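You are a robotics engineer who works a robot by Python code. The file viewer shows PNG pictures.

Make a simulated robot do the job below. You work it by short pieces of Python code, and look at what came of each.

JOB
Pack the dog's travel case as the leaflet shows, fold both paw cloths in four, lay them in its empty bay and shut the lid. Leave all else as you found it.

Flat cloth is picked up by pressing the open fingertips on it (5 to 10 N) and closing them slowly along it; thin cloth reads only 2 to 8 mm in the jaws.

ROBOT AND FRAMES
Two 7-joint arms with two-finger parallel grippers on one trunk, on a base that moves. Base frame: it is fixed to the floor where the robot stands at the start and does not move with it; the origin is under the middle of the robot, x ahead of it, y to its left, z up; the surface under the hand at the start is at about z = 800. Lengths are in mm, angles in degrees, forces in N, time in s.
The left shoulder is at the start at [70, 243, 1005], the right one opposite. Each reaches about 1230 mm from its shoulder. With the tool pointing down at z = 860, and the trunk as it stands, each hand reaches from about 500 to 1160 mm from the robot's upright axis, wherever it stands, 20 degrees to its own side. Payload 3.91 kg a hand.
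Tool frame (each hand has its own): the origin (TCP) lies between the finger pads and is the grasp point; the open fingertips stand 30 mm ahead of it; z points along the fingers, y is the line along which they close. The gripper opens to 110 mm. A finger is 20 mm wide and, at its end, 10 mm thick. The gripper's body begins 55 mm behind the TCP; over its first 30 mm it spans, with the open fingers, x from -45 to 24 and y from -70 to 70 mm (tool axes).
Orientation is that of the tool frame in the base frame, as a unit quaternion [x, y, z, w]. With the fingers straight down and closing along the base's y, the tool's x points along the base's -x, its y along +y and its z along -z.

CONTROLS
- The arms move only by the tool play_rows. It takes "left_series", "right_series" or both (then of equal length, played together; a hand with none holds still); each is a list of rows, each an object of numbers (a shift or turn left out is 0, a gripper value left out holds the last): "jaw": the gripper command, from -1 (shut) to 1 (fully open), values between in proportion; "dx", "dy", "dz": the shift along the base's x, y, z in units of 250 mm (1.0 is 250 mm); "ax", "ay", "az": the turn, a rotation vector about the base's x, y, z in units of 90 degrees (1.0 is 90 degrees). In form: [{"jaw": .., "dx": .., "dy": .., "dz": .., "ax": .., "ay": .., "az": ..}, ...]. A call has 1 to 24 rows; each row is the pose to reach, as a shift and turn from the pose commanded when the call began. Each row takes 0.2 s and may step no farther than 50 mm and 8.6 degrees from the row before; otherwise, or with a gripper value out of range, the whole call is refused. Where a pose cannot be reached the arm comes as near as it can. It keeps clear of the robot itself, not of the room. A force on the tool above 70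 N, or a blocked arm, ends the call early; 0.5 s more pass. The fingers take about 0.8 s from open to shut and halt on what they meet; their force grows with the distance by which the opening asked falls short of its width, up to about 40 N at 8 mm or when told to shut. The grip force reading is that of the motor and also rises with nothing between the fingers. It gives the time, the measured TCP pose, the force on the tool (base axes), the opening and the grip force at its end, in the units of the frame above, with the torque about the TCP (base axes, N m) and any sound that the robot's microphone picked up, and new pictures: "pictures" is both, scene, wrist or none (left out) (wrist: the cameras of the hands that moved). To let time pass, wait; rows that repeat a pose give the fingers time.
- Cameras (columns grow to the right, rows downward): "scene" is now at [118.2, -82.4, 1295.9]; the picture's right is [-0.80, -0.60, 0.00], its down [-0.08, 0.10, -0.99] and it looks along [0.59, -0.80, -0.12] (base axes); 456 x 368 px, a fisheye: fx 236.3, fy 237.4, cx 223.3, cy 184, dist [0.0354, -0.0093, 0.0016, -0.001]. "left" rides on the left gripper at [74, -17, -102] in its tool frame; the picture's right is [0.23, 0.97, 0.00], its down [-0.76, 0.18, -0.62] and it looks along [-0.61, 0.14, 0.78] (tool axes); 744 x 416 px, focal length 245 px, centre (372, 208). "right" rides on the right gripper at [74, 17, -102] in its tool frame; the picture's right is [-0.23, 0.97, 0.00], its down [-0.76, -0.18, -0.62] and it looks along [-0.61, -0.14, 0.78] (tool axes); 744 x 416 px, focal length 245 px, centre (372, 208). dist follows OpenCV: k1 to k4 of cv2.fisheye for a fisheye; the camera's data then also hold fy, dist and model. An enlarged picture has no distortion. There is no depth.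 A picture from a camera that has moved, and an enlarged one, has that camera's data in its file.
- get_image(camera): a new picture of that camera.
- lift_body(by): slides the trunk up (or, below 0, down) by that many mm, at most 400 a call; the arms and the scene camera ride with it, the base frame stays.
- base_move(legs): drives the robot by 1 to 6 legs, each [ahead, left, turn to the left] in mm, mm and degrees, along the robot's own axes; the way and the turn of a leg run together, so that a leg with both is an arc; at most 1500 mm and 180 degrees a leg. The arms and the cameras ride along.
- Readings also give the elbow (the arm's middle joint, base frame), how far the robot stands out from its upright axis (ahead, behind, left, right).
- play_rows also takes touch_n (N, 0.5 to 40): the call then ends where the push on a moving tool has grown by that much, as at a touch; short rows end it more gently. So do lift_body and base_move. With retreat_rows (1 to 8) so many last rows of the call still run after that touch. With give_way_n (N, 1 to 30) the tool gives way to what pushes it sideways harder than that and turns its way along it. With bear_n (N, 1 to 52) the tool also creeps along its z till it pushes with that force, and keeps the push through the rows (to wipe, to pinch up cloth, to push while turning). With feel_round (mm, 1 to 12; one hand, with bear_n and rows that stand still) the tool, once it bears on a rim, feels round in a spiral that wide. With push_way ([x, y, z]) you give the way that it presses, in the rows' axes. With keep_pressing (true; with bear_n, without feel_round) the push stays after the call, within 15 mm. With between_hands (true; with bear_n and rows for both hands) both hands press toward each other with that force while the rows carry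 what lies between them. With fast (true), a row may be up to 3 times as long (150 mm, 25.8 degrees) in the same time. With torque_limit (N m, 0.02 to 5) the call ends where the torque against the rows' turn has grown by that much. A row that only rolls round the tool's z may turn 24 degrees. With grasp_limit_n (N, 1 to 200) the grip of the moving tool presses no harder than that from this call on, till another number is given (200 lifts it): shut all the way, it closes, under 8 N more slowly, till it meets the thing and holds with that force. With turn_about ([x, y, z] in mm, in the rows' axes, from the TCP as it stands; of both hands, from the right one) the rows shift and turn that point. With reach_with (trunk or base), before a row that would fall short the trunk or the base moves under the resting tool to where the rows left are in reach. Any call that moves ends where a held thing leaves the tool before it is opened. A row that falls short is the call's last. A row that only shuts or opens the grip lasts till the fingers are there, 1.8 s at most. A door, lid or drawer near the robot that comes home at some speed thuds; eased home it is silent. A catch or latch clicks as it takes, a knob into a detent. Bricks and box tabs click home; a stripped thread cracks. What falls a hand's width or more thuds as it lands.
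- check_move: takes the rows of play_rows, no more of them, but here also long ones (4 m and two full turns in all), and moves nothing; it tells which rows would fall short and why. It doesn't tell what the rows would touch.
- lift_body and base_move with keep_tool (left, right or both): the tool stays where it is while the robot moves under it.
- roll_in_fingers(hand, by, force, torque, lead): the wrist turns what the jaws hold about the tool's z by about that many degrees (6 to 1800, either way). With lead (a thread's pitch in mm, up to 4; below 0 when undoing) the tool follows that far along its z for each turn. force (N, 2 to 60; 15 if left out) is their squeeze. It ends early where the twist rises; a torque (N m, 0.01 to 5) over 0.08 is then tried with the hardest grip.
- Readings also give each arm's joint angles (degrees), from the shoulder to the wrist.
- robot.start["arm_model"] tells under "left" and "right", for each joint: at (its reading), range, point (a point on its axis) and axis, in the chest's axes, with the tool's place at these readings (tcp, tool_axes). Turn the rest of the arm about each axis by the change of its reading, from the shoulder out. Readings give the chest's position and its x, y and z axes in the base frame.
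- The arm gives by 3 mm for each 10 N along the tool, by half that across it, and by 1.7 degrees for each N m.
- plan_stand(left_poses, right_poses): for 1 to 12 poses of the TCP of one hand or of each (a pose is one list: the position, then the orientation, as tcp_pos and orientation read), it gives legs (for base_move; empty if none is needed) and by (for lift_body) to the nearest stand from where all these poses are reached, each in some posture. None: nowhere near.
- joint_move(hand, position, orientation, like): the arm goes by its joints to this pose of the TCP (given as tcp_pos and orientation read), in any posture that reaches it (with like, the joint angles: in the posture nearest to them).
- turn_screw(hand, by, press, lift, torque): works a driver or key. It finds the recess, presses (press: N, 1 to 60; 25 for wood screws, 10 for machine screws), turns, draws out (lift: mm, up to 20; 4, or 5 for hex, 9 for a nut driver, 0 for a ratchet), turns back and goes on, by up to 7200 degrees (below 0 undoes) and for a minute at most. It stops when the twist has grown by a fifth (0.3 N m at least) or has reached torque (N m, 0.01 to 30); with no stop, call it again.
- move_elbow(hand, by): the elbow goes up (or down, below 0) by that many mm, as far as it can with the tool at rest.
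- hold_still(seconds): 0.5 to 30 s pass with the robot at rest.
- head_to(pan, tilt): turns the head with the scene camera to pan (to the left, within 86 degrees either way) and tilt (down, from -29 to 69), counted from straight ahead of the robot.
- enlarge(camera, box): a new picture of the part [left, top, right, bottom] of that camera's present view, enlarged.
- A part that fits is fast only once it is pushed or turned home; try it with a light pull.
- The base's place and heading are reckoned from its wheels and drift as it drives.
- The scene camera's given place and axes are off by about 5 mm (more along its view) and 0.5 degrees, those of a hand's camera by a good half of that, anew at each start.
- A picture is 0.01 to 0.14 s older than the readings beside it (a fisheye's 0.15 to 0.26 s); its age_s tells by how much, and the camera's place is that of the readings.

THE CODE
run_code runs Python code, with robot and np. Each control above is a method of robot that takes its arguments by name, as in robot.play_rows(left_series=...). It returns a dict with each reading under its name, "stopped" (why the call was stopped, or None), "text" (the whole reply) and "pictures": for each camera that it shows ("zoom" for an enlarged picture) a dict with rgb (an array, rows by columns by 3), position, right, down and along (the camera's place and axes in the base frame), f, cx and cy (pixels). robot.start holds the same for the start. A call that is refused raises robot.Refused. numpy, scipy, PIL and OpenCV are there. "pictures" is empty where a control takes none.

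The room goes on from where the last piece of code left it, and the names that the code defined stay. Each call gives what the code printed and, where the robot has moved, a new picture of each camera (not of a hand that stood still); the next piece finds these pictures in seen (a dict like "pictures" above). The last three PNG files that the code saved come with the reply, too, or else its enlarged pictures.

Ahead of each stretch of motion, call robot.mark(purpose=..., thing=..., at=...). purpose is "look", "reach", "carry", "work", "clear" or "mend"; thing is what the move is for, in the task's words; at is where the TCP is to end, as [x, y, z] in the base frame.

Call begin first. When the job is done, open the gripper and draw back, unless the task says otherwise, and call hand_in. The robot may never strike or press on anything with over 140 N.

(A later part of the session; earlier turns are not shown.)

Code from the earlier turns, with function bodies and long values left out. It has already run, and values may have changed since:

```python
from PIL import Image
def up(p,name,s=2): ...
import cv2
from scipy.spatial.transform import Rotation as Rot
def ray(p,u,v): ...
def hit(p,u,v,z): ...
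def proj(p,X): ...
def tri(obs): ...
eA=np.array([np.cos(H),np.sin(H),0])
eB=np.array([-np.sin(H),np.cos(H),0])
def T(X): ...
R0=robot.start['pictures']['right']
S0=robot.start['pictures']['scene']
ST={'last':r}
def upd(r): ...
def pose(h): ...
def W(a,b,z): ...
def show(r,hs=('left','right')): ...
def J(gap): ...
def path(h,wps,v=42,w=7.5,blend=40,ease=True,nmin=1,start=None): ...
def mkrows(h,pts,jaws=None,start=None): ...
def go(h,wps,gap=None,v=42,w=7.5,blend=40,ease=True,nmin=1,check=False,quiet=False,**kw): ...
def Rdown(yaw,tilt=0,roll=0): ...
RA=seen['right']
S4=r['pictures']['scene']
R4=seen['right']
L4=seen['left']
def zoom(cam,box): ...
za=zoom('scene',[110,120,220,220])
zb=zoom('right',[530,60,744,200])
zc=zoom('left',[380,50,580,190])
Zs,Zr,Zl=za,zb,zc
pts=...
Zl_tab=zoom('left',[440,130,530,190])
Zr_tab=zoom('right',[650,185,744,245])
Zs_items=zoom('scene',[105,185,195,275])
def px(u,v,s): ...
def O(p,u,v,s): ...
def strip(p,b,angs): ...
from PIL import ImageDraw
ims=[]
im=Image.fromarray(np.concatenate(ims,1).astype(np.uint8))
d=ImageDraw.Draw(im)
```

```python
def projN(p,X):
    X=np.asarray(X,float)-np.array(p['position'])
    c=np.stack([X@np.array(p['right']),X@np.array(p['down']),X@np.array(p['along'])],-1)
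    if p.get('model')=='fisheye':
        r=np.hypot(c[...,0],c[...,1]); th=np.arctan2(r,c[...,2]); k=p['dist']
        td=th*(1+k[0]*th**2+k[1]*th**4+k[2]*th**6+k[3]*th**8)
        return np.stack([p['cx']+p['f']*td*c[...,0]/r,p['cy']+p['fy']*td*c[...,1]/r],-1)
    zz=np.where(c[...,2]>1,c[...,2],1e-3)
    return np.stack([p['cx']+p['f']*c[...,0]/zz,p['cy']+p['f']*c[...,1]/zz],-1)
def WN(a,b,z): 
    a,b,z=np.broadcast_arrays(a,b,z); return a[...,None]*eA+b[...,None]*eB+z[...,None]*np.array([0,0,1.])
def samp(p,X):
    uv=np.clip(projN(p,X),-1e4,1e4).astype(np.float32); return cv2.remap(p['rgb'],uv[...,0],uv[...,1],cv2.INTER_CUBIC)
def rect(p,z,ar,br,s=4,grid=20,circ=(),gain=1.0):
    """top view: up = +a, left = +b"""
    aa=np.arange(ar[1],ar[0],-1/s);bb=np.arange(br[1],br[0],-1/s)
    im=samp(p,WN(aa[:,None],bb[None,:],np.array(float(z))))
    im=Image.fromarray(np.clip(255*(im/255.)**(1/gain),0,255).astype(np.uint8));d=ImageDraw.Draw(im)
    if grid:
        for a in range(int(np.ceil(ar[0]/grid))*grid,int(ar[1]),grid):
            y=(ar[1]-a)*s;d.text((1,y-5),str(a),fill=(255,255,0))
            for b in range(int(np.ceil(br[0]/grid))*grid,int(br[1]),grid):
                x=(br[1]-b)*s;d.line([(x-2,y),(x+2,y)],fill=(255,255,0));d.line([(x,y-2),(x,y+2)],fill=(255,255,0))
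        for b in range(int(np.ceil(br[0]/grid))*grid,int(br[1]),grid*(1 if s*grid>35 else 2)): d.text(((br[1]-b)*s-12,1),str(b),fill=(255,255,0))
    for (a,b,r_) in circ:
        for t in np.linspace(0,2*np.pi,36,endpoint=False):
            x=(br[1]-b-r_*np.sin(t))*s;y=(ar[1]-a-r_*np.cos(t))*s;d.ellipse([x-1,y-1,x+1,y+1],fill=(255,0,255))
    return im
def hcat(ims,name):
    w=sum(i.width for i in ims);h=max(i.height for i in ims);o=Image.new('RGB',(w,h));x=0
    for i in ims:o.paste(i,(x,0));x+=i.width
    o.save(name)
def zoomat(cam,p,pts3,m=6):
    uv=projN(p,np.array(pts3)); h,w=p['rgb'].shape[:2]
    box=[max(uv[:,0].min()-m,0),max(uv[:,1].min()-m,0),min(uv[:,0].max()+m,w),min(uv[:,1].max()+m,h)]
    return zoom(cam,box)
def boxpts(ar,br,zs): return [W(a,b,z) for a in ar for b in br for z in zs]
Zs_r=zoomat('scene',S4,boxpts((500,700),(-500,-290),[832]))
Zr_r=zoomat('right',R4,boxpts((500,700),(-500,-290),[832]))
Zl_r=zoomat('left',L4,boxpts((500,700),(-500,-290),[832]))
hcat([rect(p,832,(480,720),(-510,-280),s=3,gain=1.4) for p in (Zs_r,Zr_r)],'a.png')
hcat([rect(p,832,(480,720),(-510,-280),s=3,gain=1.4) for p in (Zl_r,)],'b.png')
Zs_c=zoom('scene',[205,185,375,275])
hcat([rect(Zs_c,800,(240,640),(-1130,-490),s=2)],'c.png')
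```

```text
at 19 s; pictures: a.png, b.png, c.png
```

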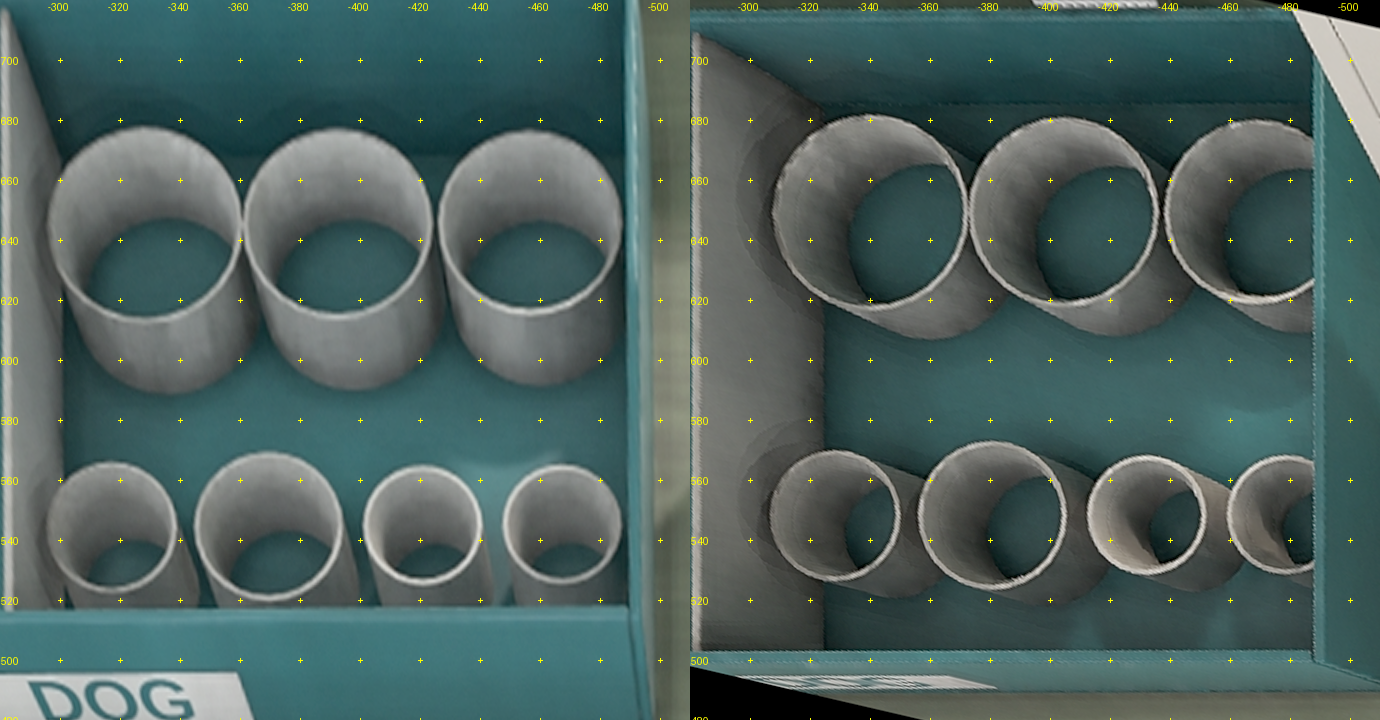

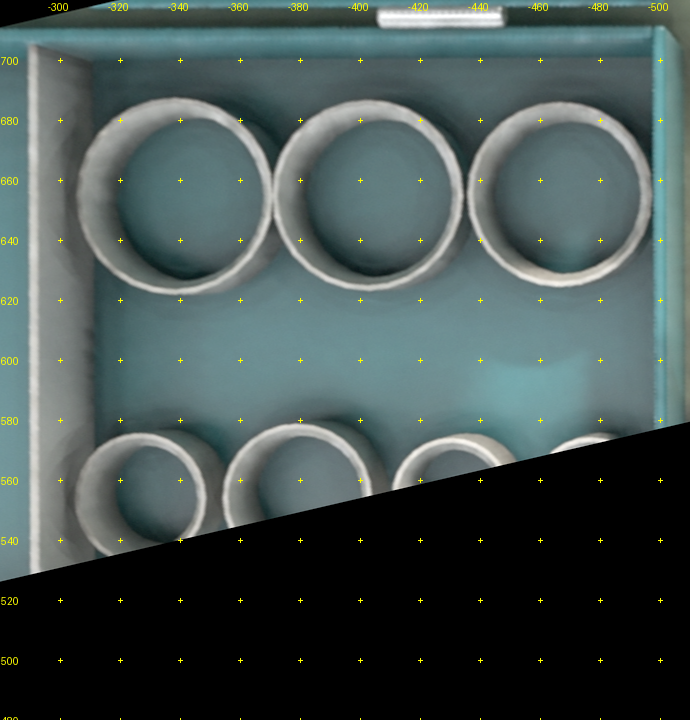

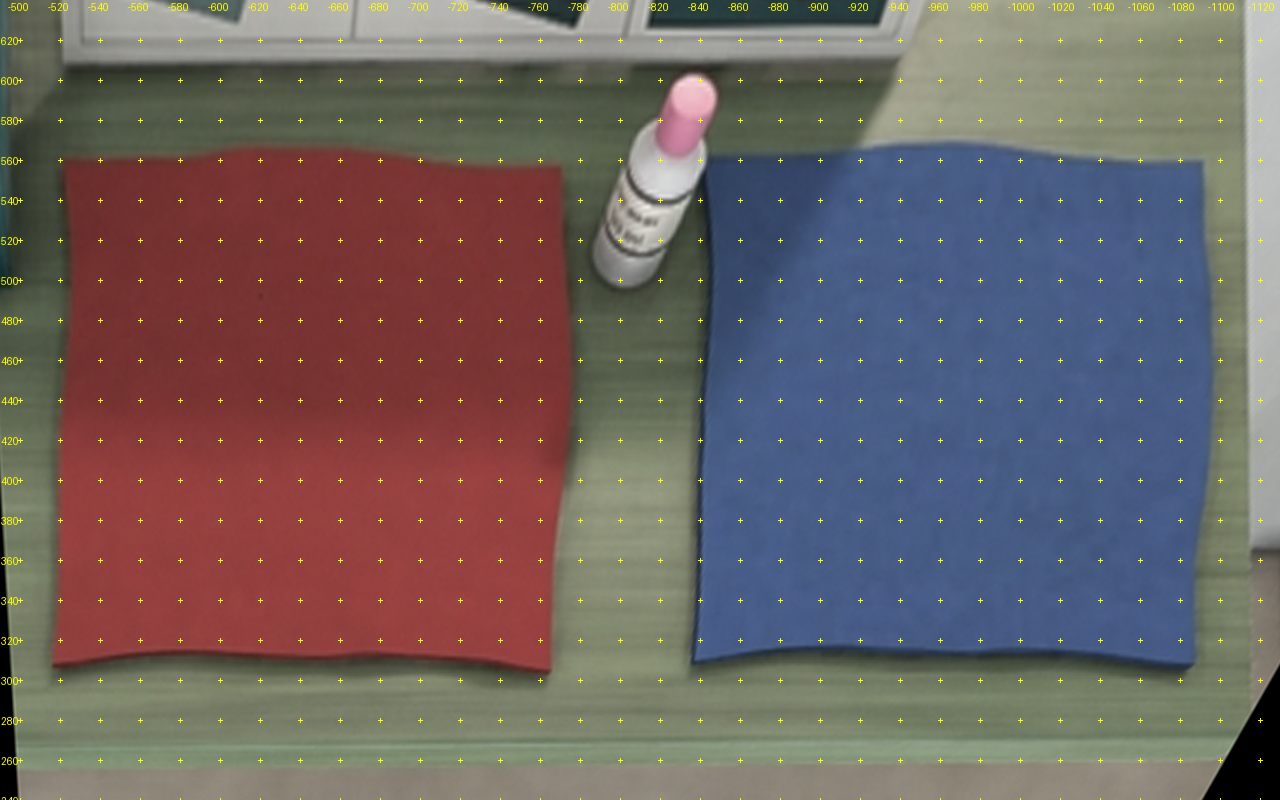

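```python
from scipy.optimize import minimize, least_squares
from scipy.ndimage import map_coordinates, gaussian_filter
def sampf(p,X):
    if 'f32' not in p: p['f32']=gaussian_filter(p['rgb'].astype(np.float32),(0.6,0.6,0))
    uv=projN(p,X);h,w=p['rgb'].shape[:2]
    ok=(uv[...,0]>0)&(uv[...,0]<w-1)&(uv[...,1]>0)&(uv[...,1]<h-1)
    return np.stack([map_coordinates(p['f32'][...,c],[uv[...,1],uv[...,0]],order=1,mode='nearest') for c in range(3)],-1),ok
def fitc(p,z,c0,r0,mode='ridge',sr=4,dr=1.5,ang=(0,360),d=None,fixr=False):
    t=np.radians(np.linspace(ang[0],ang[1],90,endpoint=False));ct,st=np.cos(t),np.sin(t)
    d=d or (1.4 if mode=='ridge' else 0.7)
    def sc(x):
        rr=(r0 if fixr else x[2])+np.array([-d,0,d])[:,None]
        I,ok=sampf(p,WN(x[0]+rr*ct,x[1]+rr*st,np.array(float(z))));ok=ok.all(0)
        if mode=='ridge': g=I[...,0];v=g[1]-.5*(g[0]+g[2]);v=np.sign(v)*np.sqrt(np.abs(v)+1)
        else: v=np.sqrt(np.linalg.norm(I[0]-I[2],axis=-1)+1)
        return -(v*ok).mean()
    best=min(([c0[0]+i,c0[1]+j,r0+k] for i in np.arange(-sr,sr+.1,1) for j in np.arange(-sr,sr+.1,1) for k in ([0] if fixr else np.arange(-dr,dr+.1,.75))),key=sc)
    x=minimize(sc,best,method='Nelder-Mead',options=dict(xatol=.02,fatol=1e-4,initial_simplex=np.vstack([best,np.array(best)+.5*np.eye(3)]))).x
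    if fixr:x[2]=r0
    return x
OBS=[]
def addo(name,cam,p,u,v,w=1.): OBS.append((name,cam,p,u,v,w))
def addc(name,cam,p,z,x,w=1.):
    u,v=projN(p,W(x[0],x[1],z)); addo(name,cam,p,u,v,w)
rr=[31.5,30.5,29.5,20.7,23.7,18.7,18.7]
ini={'scene':(Zs_r,[(645.5,-328),(645.5,-392.5),(646.5,-456.5),(544.5,-317),(545,-369),(545.5,-421),(545.5,-467.5)]),
'right':(Zr_r,[(649.5,-340),(650,-404.5),(650,-468.5),(548,-328),(548.5,-380.5),(548.5,-432),(549,-479)]),
'left':(Zl_r,[(655,-338),(655,-402.5),(655.5,-466.5),(554.5,-327),(555,-379)])}
ims=[]
for cam,(p,cs) in ini.items():
    cc=[]
    for i,c in enumerate(cs):
        x=fitc(p,832,c,rr[i],sr=2,dr=.75);cc.append(x);print(cam,i,x)
        if not(cam=='left' and i>2): addc('ring%d'%(i+1),cam,p,832,x)
    ims.append(rect(p,832,(500,700),(-505,-290),s=2.3,gain=1.4,circ=cc,grid=0))
hcat(ims,'a.png')
for n,o in pts.items():
    for p,u,v in o:
        s=3 if p is Zs else 2; addo(n,'scene' if p is Zs else 'right' if p is Zr else 'left',p,u-.5+.5/s,v-.5+.5/s,.5)
hcat([rect(Zs_items,870,(260,480),(-420,-170),s=3)],'b.png')
Zr_e=zoom('right',[360,60,420,110]); Zs_e=zoom('scene',[275,190,305,225])
hcat([rect(p,885,(470,560),(-850,-770),s=6,grid=10) for p in (Zr_e,Zs_e)],'c.png')
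```

```text
scene 0 [ 644.6  -328.35   31.42]
scene 1 [ 645.16 -392.38   30.59]
scene 2 [ 645.66 -456.46   29.54]
scene 3 [ 544.2  -317.23   20.75]
scene 4 [ 544.56 -369.38   23.76]
scene 5 [ 545.   -420.76   18.87]
scene 6 [ 545.37 -467.18   18.88]
right 0 [ 649.18 -340.2    31.68]
right 1 [ 649.35 -404.43   30.74]
right 2 [ 649.51 -468.57   29.71]
right 3 [ 548.27 -328.28   20.91]
right 4 [ 548.38 -380.61   23.88]
right 5 [ 548.55 -432.08   18.95]
right 6 [ 548.64 -478.66   18.99]
left 0 [ 654.78 -338.1    31.73]
left 1 [ 655.1  -402.38   30.8 ]
left 2 [ 655.38 -466.5    29.8 ]
left 3 [ 554.05 -326.65   20.85]
left 4 [ 554.41 -378.94   23.78]
at 19 s; pictures: a.png, b.png, c.png
```

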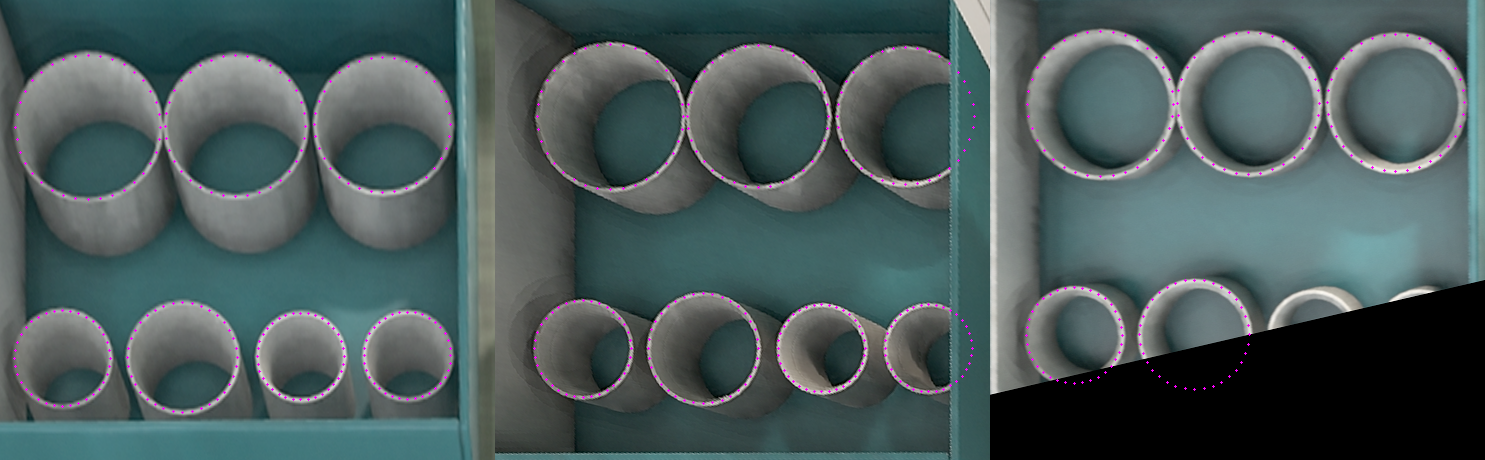

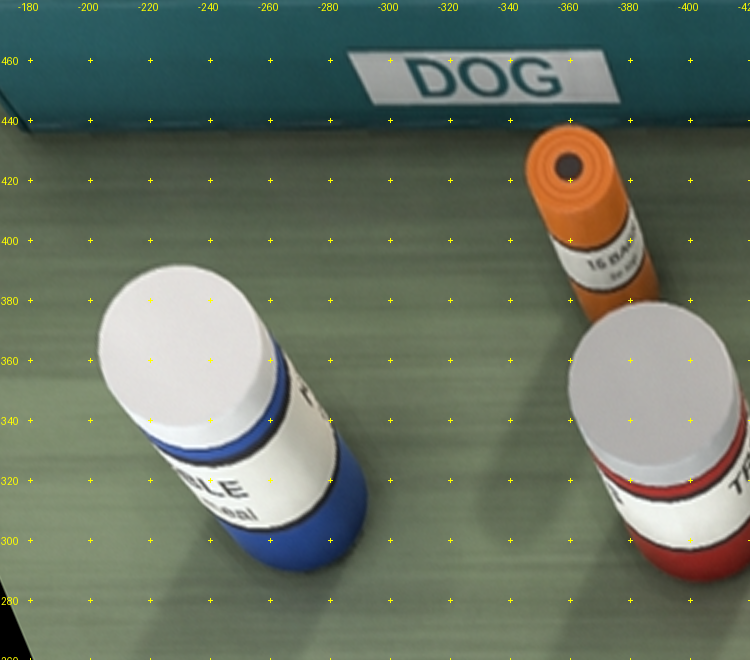

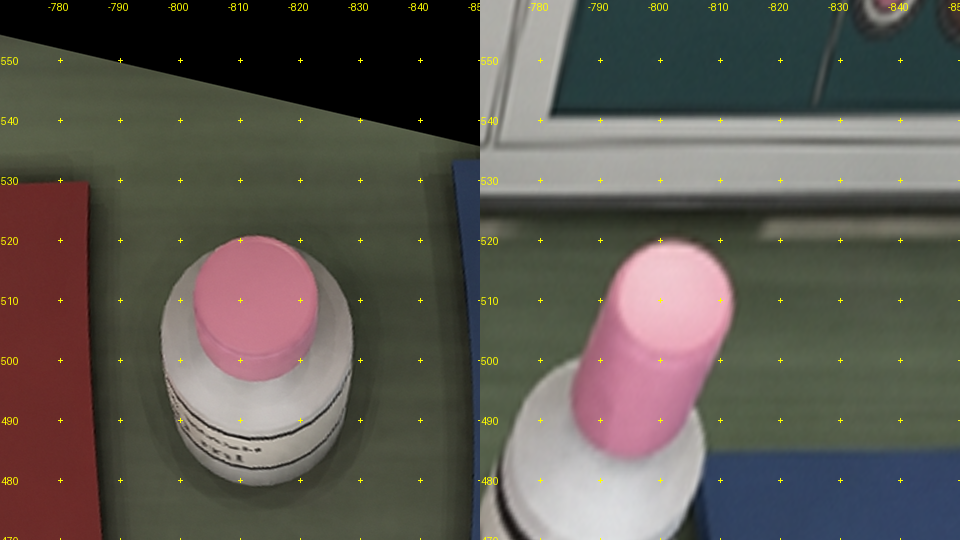

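```python
CAL={c:np.zeros(6) for c in ('scene','left','right')}
SIG={'scene':np.array([4,4,7,.5,.5,.5]),'left':np.array([2.5,2.5,3,.3,.3,.3]),'right':np.array([2.5,2.5,3,.3,.3,.3])}
def corr(p,cam,x=None):
    x=CAL[cam] if x is None else x
    M=np.stack([p['right'],p['down'],p['along']],1).astype(float)
    q=dict(p); q['position']=np.array(p['position'])+M@x[:3]; M2=M@Rot.from_rotvec(np.radians(x[3:])).as_matrix()
    q['right'],q['down'],q['along']=M2.T; q['raw']=p; return q
PT={}; PRI=[]   # priors: (name, axis in T, value, sigma)
EQZ=[['ring%d'%i for i in range(1,8)],['rimBL','rimBR'],['hLL','hLR','hRL','hRR']]
def BA(verbose=True):
    names=sorted({o[0] for o in OBS if sum(1 for q in OBS if q[0]==o[0])>1 or any(pr[0]==o[0] for pr in PRI)})
    obs=[o for o in OBS if o[0] in names]; cams=list(CAL)
    views={}
    for o in obs: views.setdefault((o[1],)+tuple(np.round(o[2]['position'],1)),len(views))
    vid=[views[(o[1],)+tuple(np.round(o[2]['position'],1))] for o in obs]
    X0=[]
    for n in names:
        oo=[(o[2],o[3],o[4]) for o in obs if o[0]==n]
        X0.append(W(*PT[n]) if n in PT else tri(oo)[0] if len(oo)>1 else hit(*oo[0],830))
    Ms=np.array([np.stack([o[2]['right'],o[2]['down'],o[2]['along']],1) for o in obs],float)
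    Ps=np.array([o[2]['position'] for o in obs],float); ds=np.array([Ms[i].T@ray(o[2],o[3],o[4]) for i,o in enumerate(obs)])
    ci=np.array([cams.index(o[1]) for o in obs]); ni=np.array([names.index(o[0]) for o in obs]); ws=np.array([o[5] for o in obs]); vid=np.array(vid)
    nv=len(views)
    def geo(x):
        C=x[:18].reshape(3,6)[ci]+x[18:18+6*nv].reshape(nv,6)[vid]; X=x[18+6*nv:].reshape(-1,3)
        o=Ps+np.einsum('nij,nj->ni',Ms,C[:,:3]); d=np.einsum('nij,nj->ni',Ms,Rot.from_rotvec(np.radians(C[:,3:])).apply(ds))
        return np.cross(X[ni]-o,d),X
    def res(x):
        e,X=geo(x); out=[(e*ws[:,None]/.3).ravel(),x[:18]/np.concatenate([SIG[c] for c in cams]),(x[18:18+6*nv].reshape(nv,6)/np.array([.3,.3,.3,.05,.05,.05])).ravel()]
        for g in EQZ:
            zz=np.array([X[names.index(n),2] for n in g if n in names])
            if len(zz): out.append((zz-zz.mean())/.2)
        out.append(np.array([(T(X[names.index(n)])[ax]-v)/s for n,ax,v,s in PRI if n in names]))
        return np.concatenate(out)
    s=least_squares(res,np.r_[np.concatenate([CAL[c] for c in cams]),np.zeros(6*nv),np.ravel(X0)],loss='soft_l1',f_scale=2)
    for i,c in enumerate(cams): CAL[c]=s.x[6*i:6*i+6]
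    e,X=geo(s.x); e=np.linalg.norm(e,axis=1)
    cov=np.sqrt(np.diag(np.linalg.pinv(s.jac.T@s.jac)))[18+6*nv:].reshape(-1,3)
    for i,n in enumerate(names):
        PT[n]=T(X[i])
        if verbose is True or (verbose and any(n.startswith(v) for v in verbose)): print(n,PT[n],'sd',cov[i],'res',e[ni==i])
    print(CAL)
for n,c,r_,z in [('treats',(352,-388),27.5,870),('kibble',(365,-229.5),26.5,870),('roll1',(424.5,-359.5),14.3,870)]:
    x=fitc(Zs_items,z,c,r_,mode='edge',sr=2);print(n,x);addc(n,'scene',Zs_items,z,x)
for cam,p,c in [('right',Zr_e,(511,-812.5)),('scene',Zs_e,(510.5,-802.5))]:
    x=fitc(p,885,c,10,mode='edge',sr=1,dr=.75);print(x);addc('eye',cam,p,885,x)
BA()
Zi=corr(Zs_items,'scene')
hcat([rect(Zi,800,(300,520),(-440,-160),s=3,grid=10)],'a.png')
go('left',[(W(355,-396,990),Rdown(-55))],check=True)
```

```text
treats [ 352.21 -386.83   27.48]
kibble [ 364.53 -229.83   27.25]
roll1 [ 423.65 -359.66   14.74]
[ 511.26 -812.64    9.75]
[ 510.59 -802.21    9.43]
divB [ 701.38 -292.95  847.03] sd [4.98 3.88 5.95] res [0.31 0.6  0.34]
eye [ 514.39 -810.41  880.74] sd [2.71 2.65 5.59] res [0.06 0.06]
hLL [ 709.65 -187.03  853.72] sd [5.41 4.7  5.85] res [0.9  1.1  0.36]
hLR [ 709.86 -226.84  853.67] sd [5.27 4.38 5.85] res [1.03 0.63 1.14]
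hRL [ 710.49 -408.24  853.73] sd [4.62 3.09 5.84] res [0.46 0.89 0.34]
hRR [ 711.04 -448.07  853.69] sd [4.51 2.89 5.84] res [0.86 0.94 0.76]
lidBL [ 714.42 -136.41  855.73] sd [5.68 5.13 5.94] res [0.21 0.34 0.2 ]
lidBR [ 714.68 -500.88  857.54] sd [4.36 2.69 5.86] res [0.26 0.26]
lidTL [ 765.06 -136.66 1058.  ] sd [5.38 4.69 4.07] res [0.39 0.4 ]
lidTLb [ 820.05 -135.19 1044.37] sd [5.95 4.72 4.27] res [0.69 0.71]
lidTR [ 765.48 -501.74 1058.57] sd [4.11 2.5  4.08] res [1.03 1.04]
lidTRb [ 820.41 -499.92 1045.91] sd [4.64 2.54 4.3 ] res [0.09 0.09]
rimBL [ 705.94 -137.26  850.76] sd [5.61 5.15 5.92] res [0.45 0.4  0.75]
rimBR [ 707.65 -501.22  850.8 ] sd [4.32 2.7  5.92] res [0.26 0.18]
ring1 [ 654.48 -331.53  824.95] sd [4.53 3.65 6.01] res [0.11 0.09 0.07]
ring2 [ 654.63 -396.66  824.98] sd [4.32 3.21 6.  ] res [0.28 0.11 0.18]
ring3 [ 654.75 -461.69  825.01] sd [4.13 2.85 6.  ] res [0.36 0.12 0.23]
ring4 [ 552.25 -319.79  825.02] sd [3.88 3.87 5.99] res [0.08 0.1 ]
ring5 [ 552.41 -372.71  825.01] sd [3.71 3.47 5.99] res [0.05 0.04]
ring6 [ 552.62 -424.83  825.  ] sd [3.56 3.12 5.99] res [0.09 0.08]
ring7 [ 552.77 -471.94  825.  ] sd [3.44 2.84 5.99] res [0.18 0.17]
{'scene': array([ 2.43,  2.06, -2.4 ,  0.18,  0.21,  0.13]), 'left': array([-0.09, -0.69, -1.98, -0.07,  0.11,  0.34]), 'right': array([1.84, 1.22, 1.87, 0.04, 0.09, 0.02])}
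15 every row is in reach
at 19 s; pictures: scene, a.png
```

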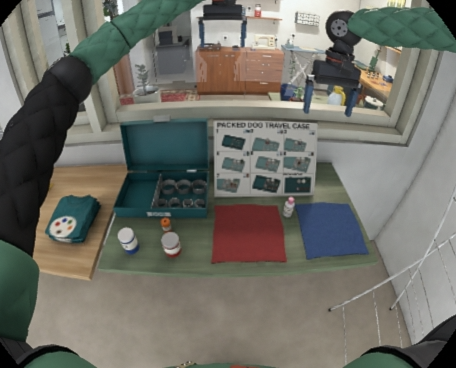

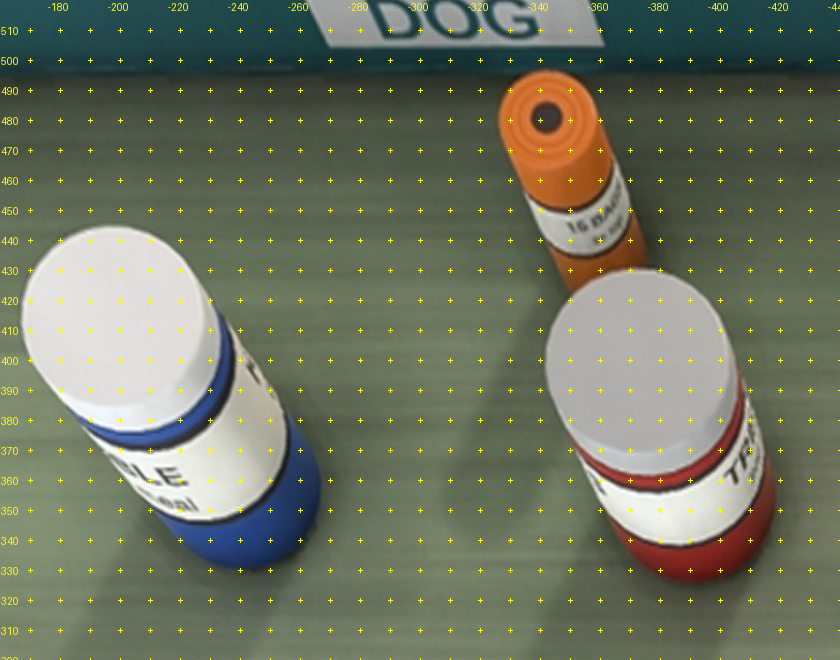

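```python
robot.mark(purpose='reach',thing='treats jar',at=list(W(353,-391,872)))
r=go('left',[(W(353,-391,975),Rdown(-55))],gap=80)
print(r['chest position'])
```

```text
t 23.2 stopped None base [-370.5, -458.6, -17.5]
left T [ 353.67 -388.43  975.6 ] q [0.591, 0.807, -0.001, 0.0] F [0.8, -0.7, 0.1] tq [0.01, 0.02, -0.06] gap 80.1 gf 0.0
   elbowT [ 212.95   93.46 1191.5 ] j [80.4, 52.0, -92.8, 130.5, 78.2, -85.8, 24.3]
[-360.8, -465.8, 1274.8]
at 23 s; pictures: scene, left
```

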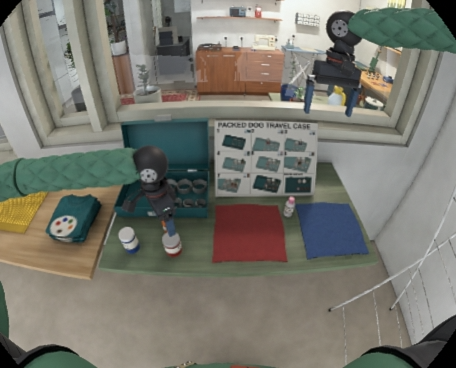

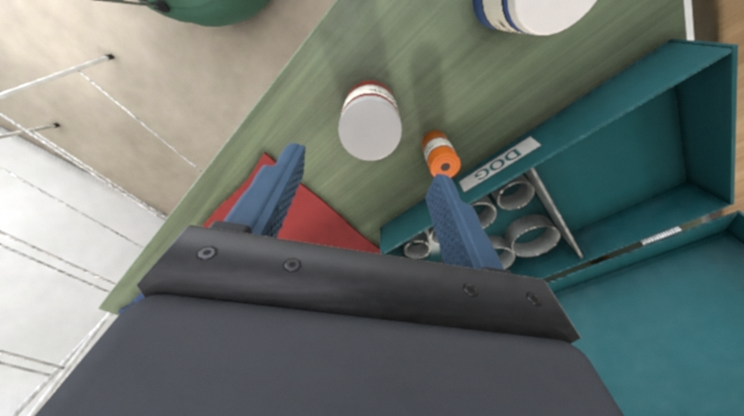

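```python
L5=seen['left']
Za=zoom('left',[320,70,480,190]); Zb=zoom('left',[380,130,600,275]); Zc=zoom('left',[560,20,744,260])
ims=[]
for n,c,r_,z in [('treats',(353,-391),27.5,868),('roll1',(430,-363),14.7,868)]:
    x=fitc(Za,z,c,r_,mode='edge',sr=6);print(n,x);addc(n,'left',Za,z,x)
    ims.append(rect(Za,z,(c[0]-45,c[0]+45),(c[1]-45,c[1]+45),s=5,circ=[x],grid=10))
cc=[]
for i in (0,3,6):
    x=fitc(Zb,828,PT['ring%d'%(i+1)][:2],rr[i],sr=10,dr=.75);cc.append(x);print(i,x)
ims.append(rect(Zb,828,(500,700),(-505,-280),s=2.3,gain=1.4,circ=cc,grid=20))
hcat(ims,'a.png'); up(Zb,'b.png',2); up(Zc,'c.png',2)
```

```text
treats [ 354.86 -396.06   28.23]
roll1 [ 428.83 -365.68   14.28]
0 [ 650.02 -338.14   31.65]
3 [ 549.51 -326.91   20.84]
6 [ 549.78 -476.77   18.84]
at 23 s; pictures: a.png, b.png, c.png
```

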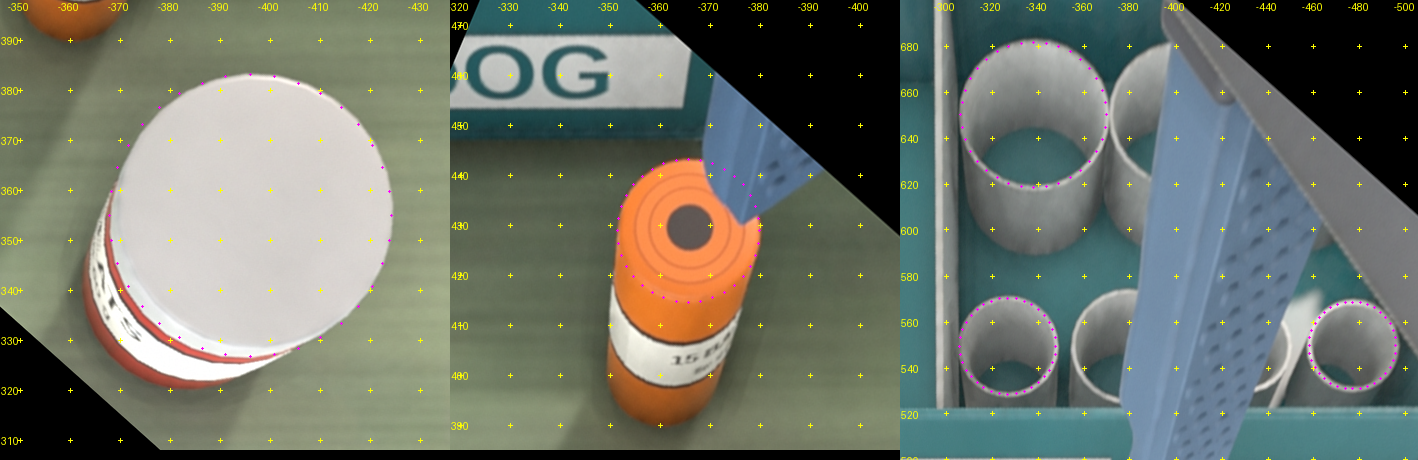

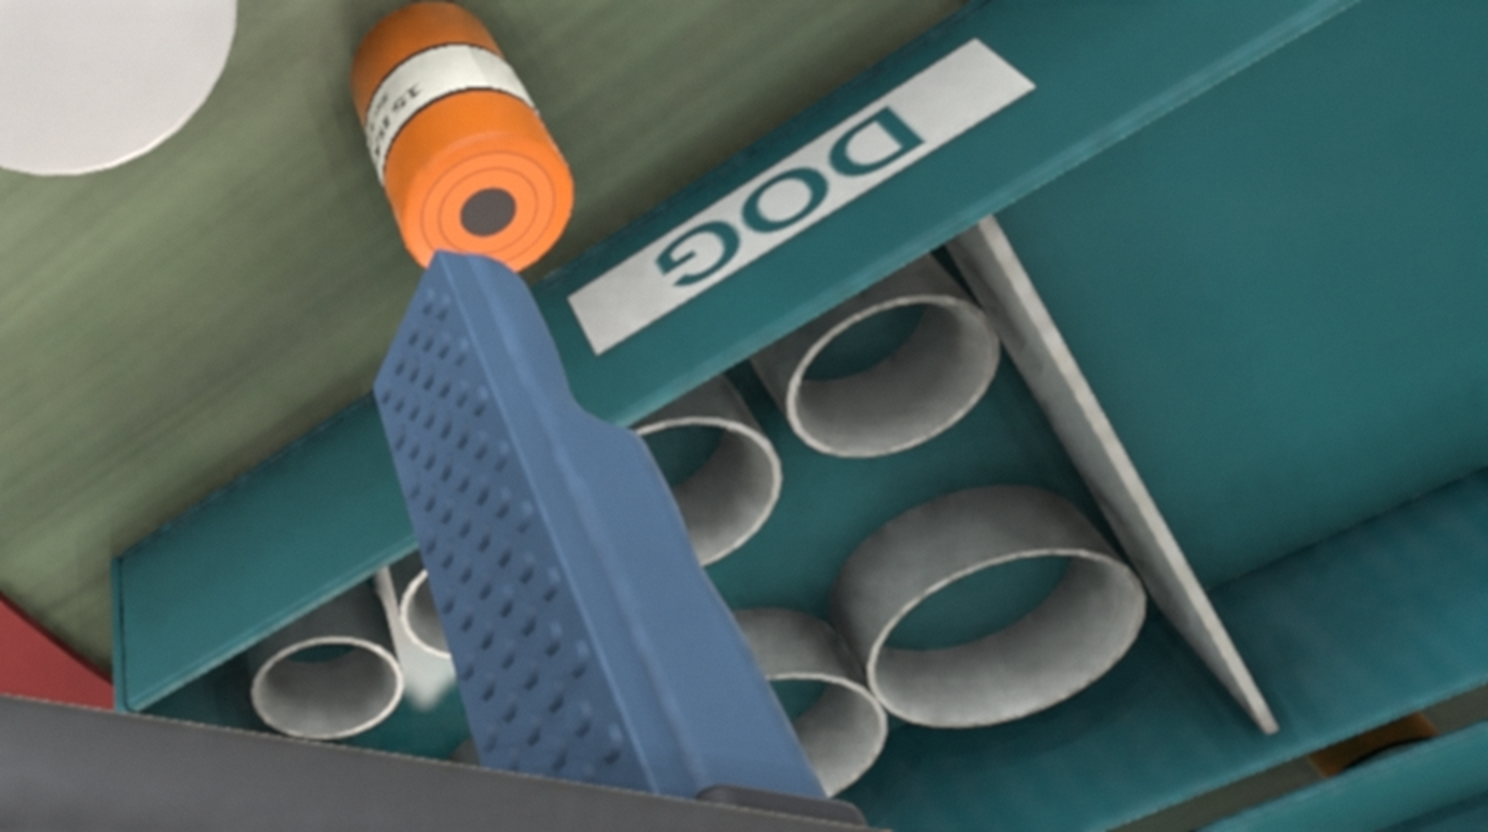

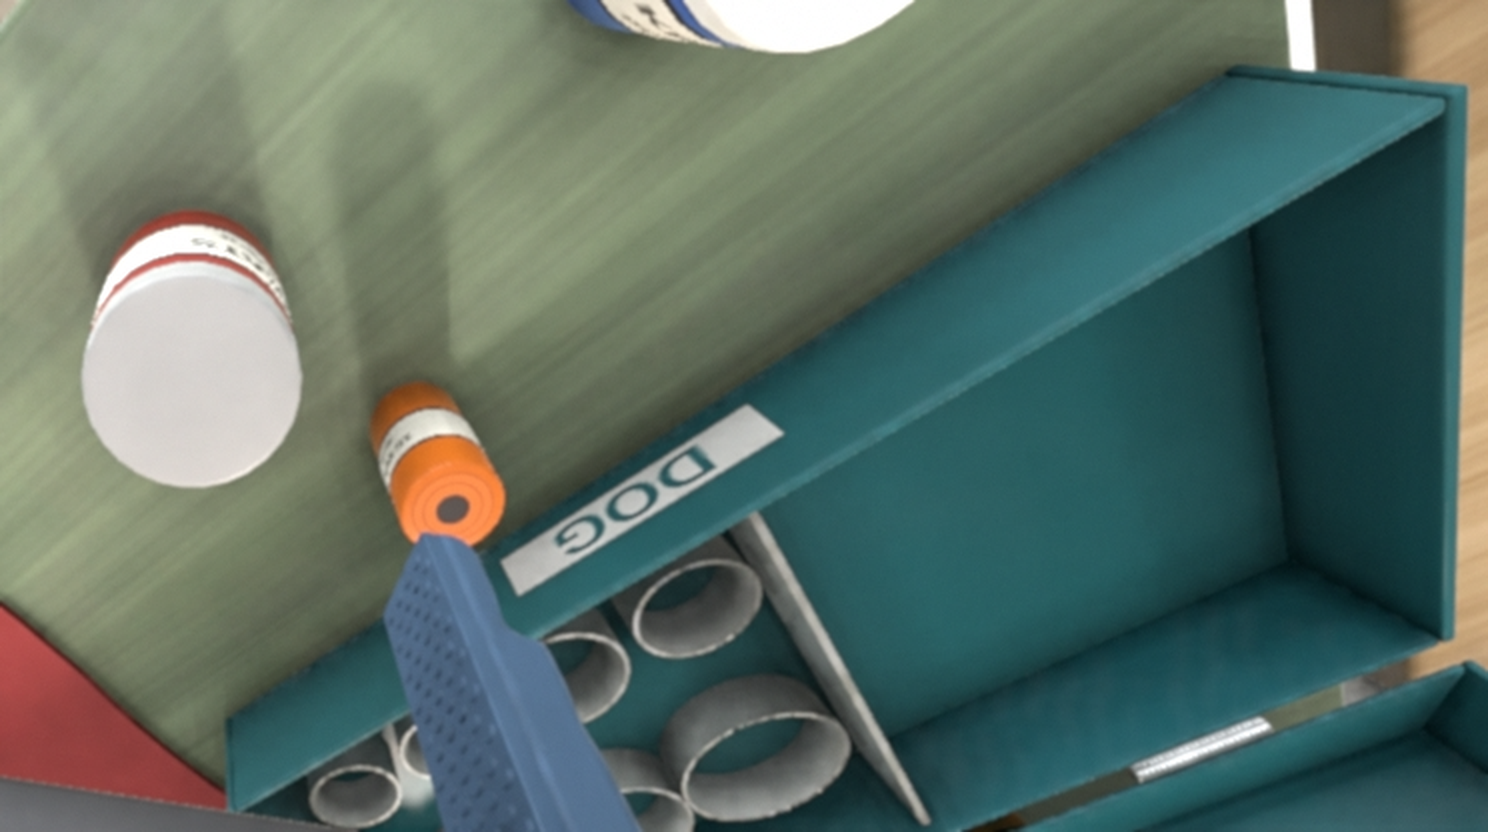

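```python
for i,x in zip((0,3,6),cc): addc('ring%d'%(i+1),'left',Zb,828,x)
def A(n,cam,p,u,v,s,w=.6): addo(n,cam,p,*px(u,v,s),w)
A('rimBL','left',Zc,1453,639,2);A('lidBL','left',Zc,1467,662,2);A('hLL','left',Zc,1268,724,2);A('hLR','left',Zc,1137,774,2)
A('rimFL','left',Zc,1466,86,2);A('rimFL','scene',Zs,71,1156,3,.4)
for n,(u,v),(u2,v2) in [('dogTL',(1036,87),(713,389)),('dogBL',(976,38),(730,441)),('dogTR',(597,355),(1035,386)),('dogBR',(567,298),(1047,437))]:
    A(n,'left',Zb,u,v,2,1);A(n,'scene',Zs_items,u2,v2,3,1)
A('botFL','left',Zc,1232,67,2);A('botFL','scene',Zs_items,274,471,3,.4)
F1=zoom('left',[255,125,335,195]);F2=zoom('left',[400,160,480,230]);F3=zoom('right',[245,160,325,230]);F4=zoom('right',[440,115,520,185])
def toolpts(h,xyz): 
    p,R=pose(h); return p+R.apply(xyz)
ims=[]
for h,F,sg in [('left',F1,-1),('left',F2,1),('right',F3,-1),('right',F4,1)]:
    g=ST['last'][h+'_finger_gap']/2
    im=Image.fromarray(F['rgb']);d=ImageDraw.Draw(im)
    for x in (-10,10):
        for z in (30,20,10,0):
            u,v=projN(F,toolpts(h,[x,sg*g,z]));d.ellipse([u-2,v-2,u+2,v+2],fill=(255,0,0))
    ims.append(im)
o=Image.new('RGB',(744*2,416*2))
for i,im in enumerate(ims):o.paste(im,((i%2)*744,(i//2)*416))
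o.save('a.png')
```

```text
at 23 s; pictures: a.png
```

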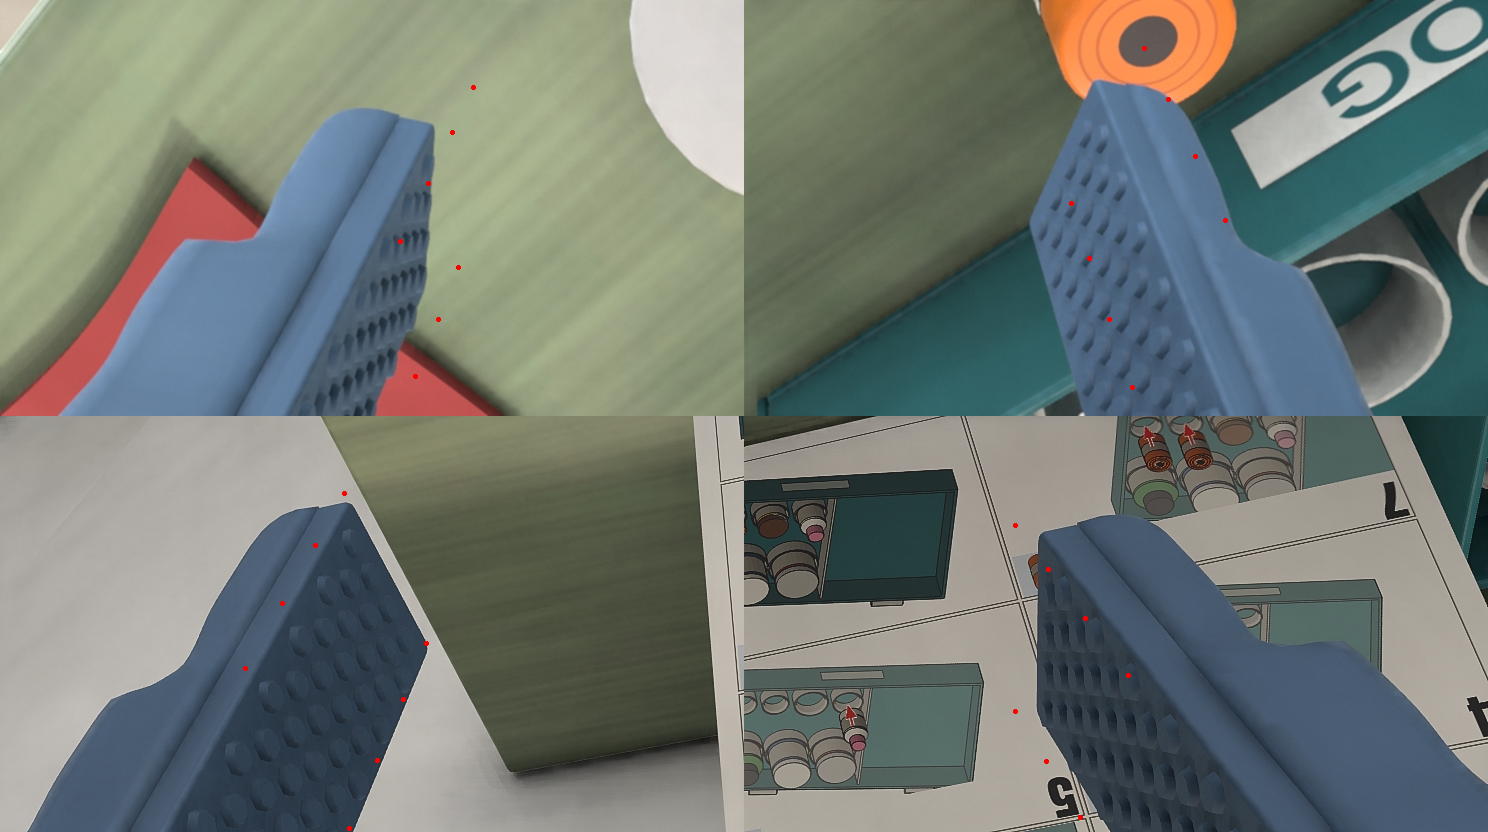

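```python
k=0
for h,F,sg,uvs in [('left',F1,-1,[(435,123),(426,290)]),('left',F2,1,[(351,79),(285,225)]),('right',F3,-1,[(350,86),(429,234)]),('right',F4,1,[(295,119),(296,306)])]:
    g=ST['last'][h+'_finger_gap']/2
    for x,(u,v) in zip((9.7,-9.7),uvs):
        n='tip%d'%k;k+=1;X=T(toolpts(h,[x,sg*g,29.7]));PT[n]=X;addo(n,h,F,u,v,1)
        for ax in range(3):PRI.append((n,ax,X[ax],.5))
BA()
```

```text
botFL [ 495.63 -142.71  801.14] sd [6.89 3.24 7.57] res [0.22 0.51]
divB [ 700.48 -295.77  849.41] sd [1.1  0.97 1.54] res [0.4  0.7  0.34]
dogBL [ 496.16 -276.23  812.07] sd [2.52 0.64 3.22] res [0.2 0.2]
dogBR [ 496.83 -366.44  811.8 ] sd [1.08 0.71 1.67] res [0.04 0.04]
dogTL [ 495.86 -276.55  834.94] sd [2.81 0.63 3.35] res [0.09 0.09]
dogTR [ 497.26 -366.3   833.61] sd [1.11 0.71 1.64] res [0.07 0.07]
eye [ 513.48 -811.19  883.  ] sd [1.01 0.9  1.64] res [0.06 0.06]
hLL [ 708.6  -190.7   855.99] sd [1.04 0.99 1.33] res [0.73 1.74 0.35 0.31]
hLR [ 708.94 -229.92  855.92] sd [1.05 0.96 1.33] res [1.06 0.64 0.94 0.15]
hRL [ 709.61 -410.43  855.98] sd [1.03 0.88 1.33] res [0.59 0.77 0.44]
hRR [ 710.09 -450.08  855.94] sd [1.09 0.88 1.33] res [1.01 0.76 0.92]
lidBL [ 713.32 -140.25  858.05] sd [1.17 1.06 1.5 ] res [0.27 0.44 0.21 0.36]
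lidBR [ 713.87 -502.6   859.7 ] sd [1.19 0.94 1.61] res [0.55 0.57]
lidTL [ 762.23 -140.75 1060.18] sd [1.31 1.21 1.5 ] res [0.44 0.44]
lidTLb [ 816.76 -139.46 1046.83] sd [1.44 1.29 1.58] res [0.62 0.64]
lidTR [ 763.52 -502.77 1060.64] sd [1.21 1.11 1.61] res [1.78 1.86]
lidTRb [ 818.14 -501.04 1048.24] sd [1.28 0.98 1.62] res [0.75 0.74]
rimBL [ 704.97 -140.67  853.17] sd [1.11 1.06 1.42] res [0.66 0.52 0.23 0.5 ]
rimBR [ 706.78 -502.97  853.18] sd [1.15 0.93 1.42] res [0.19 0.18]
rimFL [ 494.25 -143.    855.62] sd [6.15 2.94 5.68] res [0.43 1.07]
ring1 [ 654.01 -333.93  826.88] sd [0.85 0.81 1.18] res [0.06 0.04 0.17 0.12]
ring2 [ 654.16 -398.83  826.91] sd [0.89 0.79 1.17] res [0.26 0.11 0.15]
ring3 [ 654.25 -463.62  826.92] sd [0.93 0.78 1.16] res [0.35 0.22 0.09]
ring4 [ 552.06 -322.21  826.93] sd [0.69 0.69 1.17] res [0.12 0.04 0.1 ]
ring5 [ 552.22 -374.91  826.9 ] sd [0.72 0.72 1.17] res [0.17 0.18]
ring6 [ 552.38 -426.87  826.89] sd [0.74 0.71 1.16] res [0.26 0.28]
ring7 [ 552.49 -473.89  826.91] sd [0.72 0.75 1.13] res [0.38 0.38 0.07]
roll1 [ 435.36 -362.05  858.43] sd [1.01 0.67 1.73] res [0.17 0.17]
tip0 [ 314.82 -403.79  946.01] sd [0.41 0.4  0.47] res [0.18]
tip1 [ 325.97 -419.48  945.91] sd [0.39 0.41 0.46] res [0.16]
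tip2 [ 380.72 -357.79  945.78] sd [0.41 0.37 0.46] res [0.1]
tip3 [ 391.89 -373.68  945.84] sd [0.41 0.37 0.45] res [0.1]
tip4 [ 454.23 -886.19 1246.34] sd [0.38 0.44 0.47] res [0.13]
tip5 [ 473.63 -886.2  1246.32] sd [0.38 0.44 0.46] res [0.11]
tip6 [ 454.21 -776.27 1246.86] sd [0.39 0.4  0.47] res [0.1]
tip7 [ 473.89 -776.11 1247.05] sd [0.45 0.39 0.5 ] res [0.24]
treats [ 355.32 -391.64  867.66] sd [0.57 0.69 1.44] res [0.32 0.33]
{'scene': array([ 1.08,  1.84, -1.71,  0.24,  0.4 ,  0.14]), 'left': array([ 3.77, -2.81, -3.62, -0.24, -0.18,  0.06]), 'right': array([-0.94, -1.17,  2.37, -0.13,  0.18,  0.14])}
at 23 s; pictures: none, as the robot has not moved
```

```python
def grip(h,gap=0,lim=None,n=1,**kw):
    if lim is not None: kw['grasp_limit_n']=lim
    r=upd(robot.play_rows(**{h+'_series':[dict(jaw=J(gap))]*n},**kw)); show(r,(h,)); return r
a,b,z=PT['treats']
r=go('left',[(W(a,b,871),Rdown(-55))],gap=72,v=30)
err=T(pose('left')[0])-np.array([a,b,871]);print(err)
if np.abs(err).max()<2.5: r=grip('left',0,20)
```

```text
t 24.6 stopped None base [-370.5, -458.6, -17.5]
left T [ 354.64 -393.15  871.  ] q [0.591, 0.806, -0.001, -0.001] F [-0.4, -0.5, -0.2] tq [0.01, -0.02, -0.01] gap 71.9 gf 0.1
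   elbowT [ 215.09   77.04 1144.4 ] j [73.3, 50.1, -97.5, 126.1, 68.7, -80.1, 23.7]
[-0.68 -1.52  0.  ]
t 26.1 stopped None base [-370.5, -458.6, -17.5]
left T [ 354.54 -393.18  870.2 ] q [0.591, 0.806, -0.001, 0.001] F [-0.2, -0.6, 0.3] tq [0.01, 0.05, 0.01] gap 55.3 gf 18.9
   elbowT [ 213.49   79.79 1144.4 ] j [73.3, 50.1, -97.4, 126.2, 68.7, -80.1, 23.6]
at 26 s; pictures: scene, left
```

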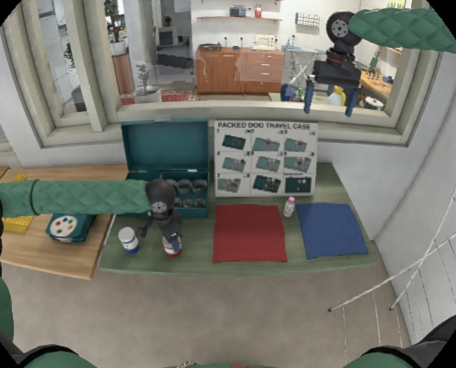

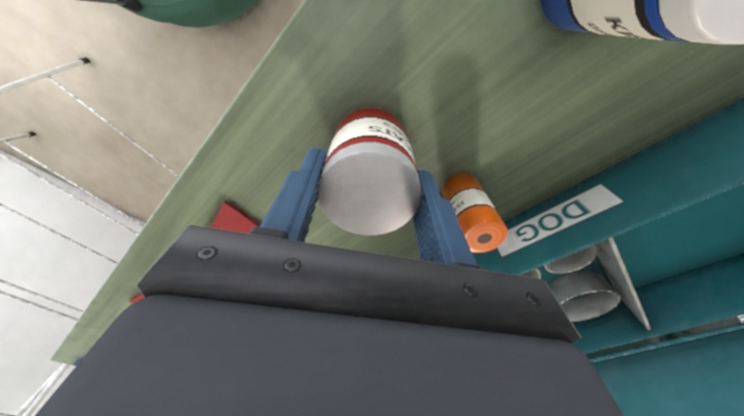

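```python
def inhand(h,ztop,r_,sr=3,ang=(0,360),c0=None,mode='edge',dr=1.5):
    p,R=pose(h);t=T(p);full=corr(robot.get_image(camera=h)['pictures'][h],h)
    c0=t[:2] if c0 is None else c0
    Z=corr(zoomat(h,full,boxpts((c0[0]-r_,c0[0]+r_),(c0[1]-r_,c0[1]+r_),[ztop]),m=10),h)
    x=fitc(Z,ztop,c0,r_,mode=mode,sr=sr,ang=ang,dr=dr)
    o=np.array(Z['position']);X=W(x[0],x[1],ztop);X2=o+(X-o)*r_/x[2]
    print('fit',x,'at given z: tool',R.inv().apply(X-p),' by radius: T',T(X2),'tool',R.inv().apply(X2-p))
    return x,Z,rect(Z,ztop,(x[0]-r_-12,x[0]+r_+12),(x[1]-r_-12,x[1]+r_+12),s=6,circ=[x],grid=10)
x,Z,im=inhand('left',867.7,28)
Zd=zoom('left',[420,160,660,340]);
up(Zd,'b.png',2)
im.save('a.png')
```

```text
fit [ 353.46 -391.35   29.79] at given z: tool [2.13 0.16 2.49]  by radius: T [ 350.04 -388.16  874.1 ] tool [ 6.69 -0.81 -3.92]
at 26 s; pictures: b.png, a.png
```

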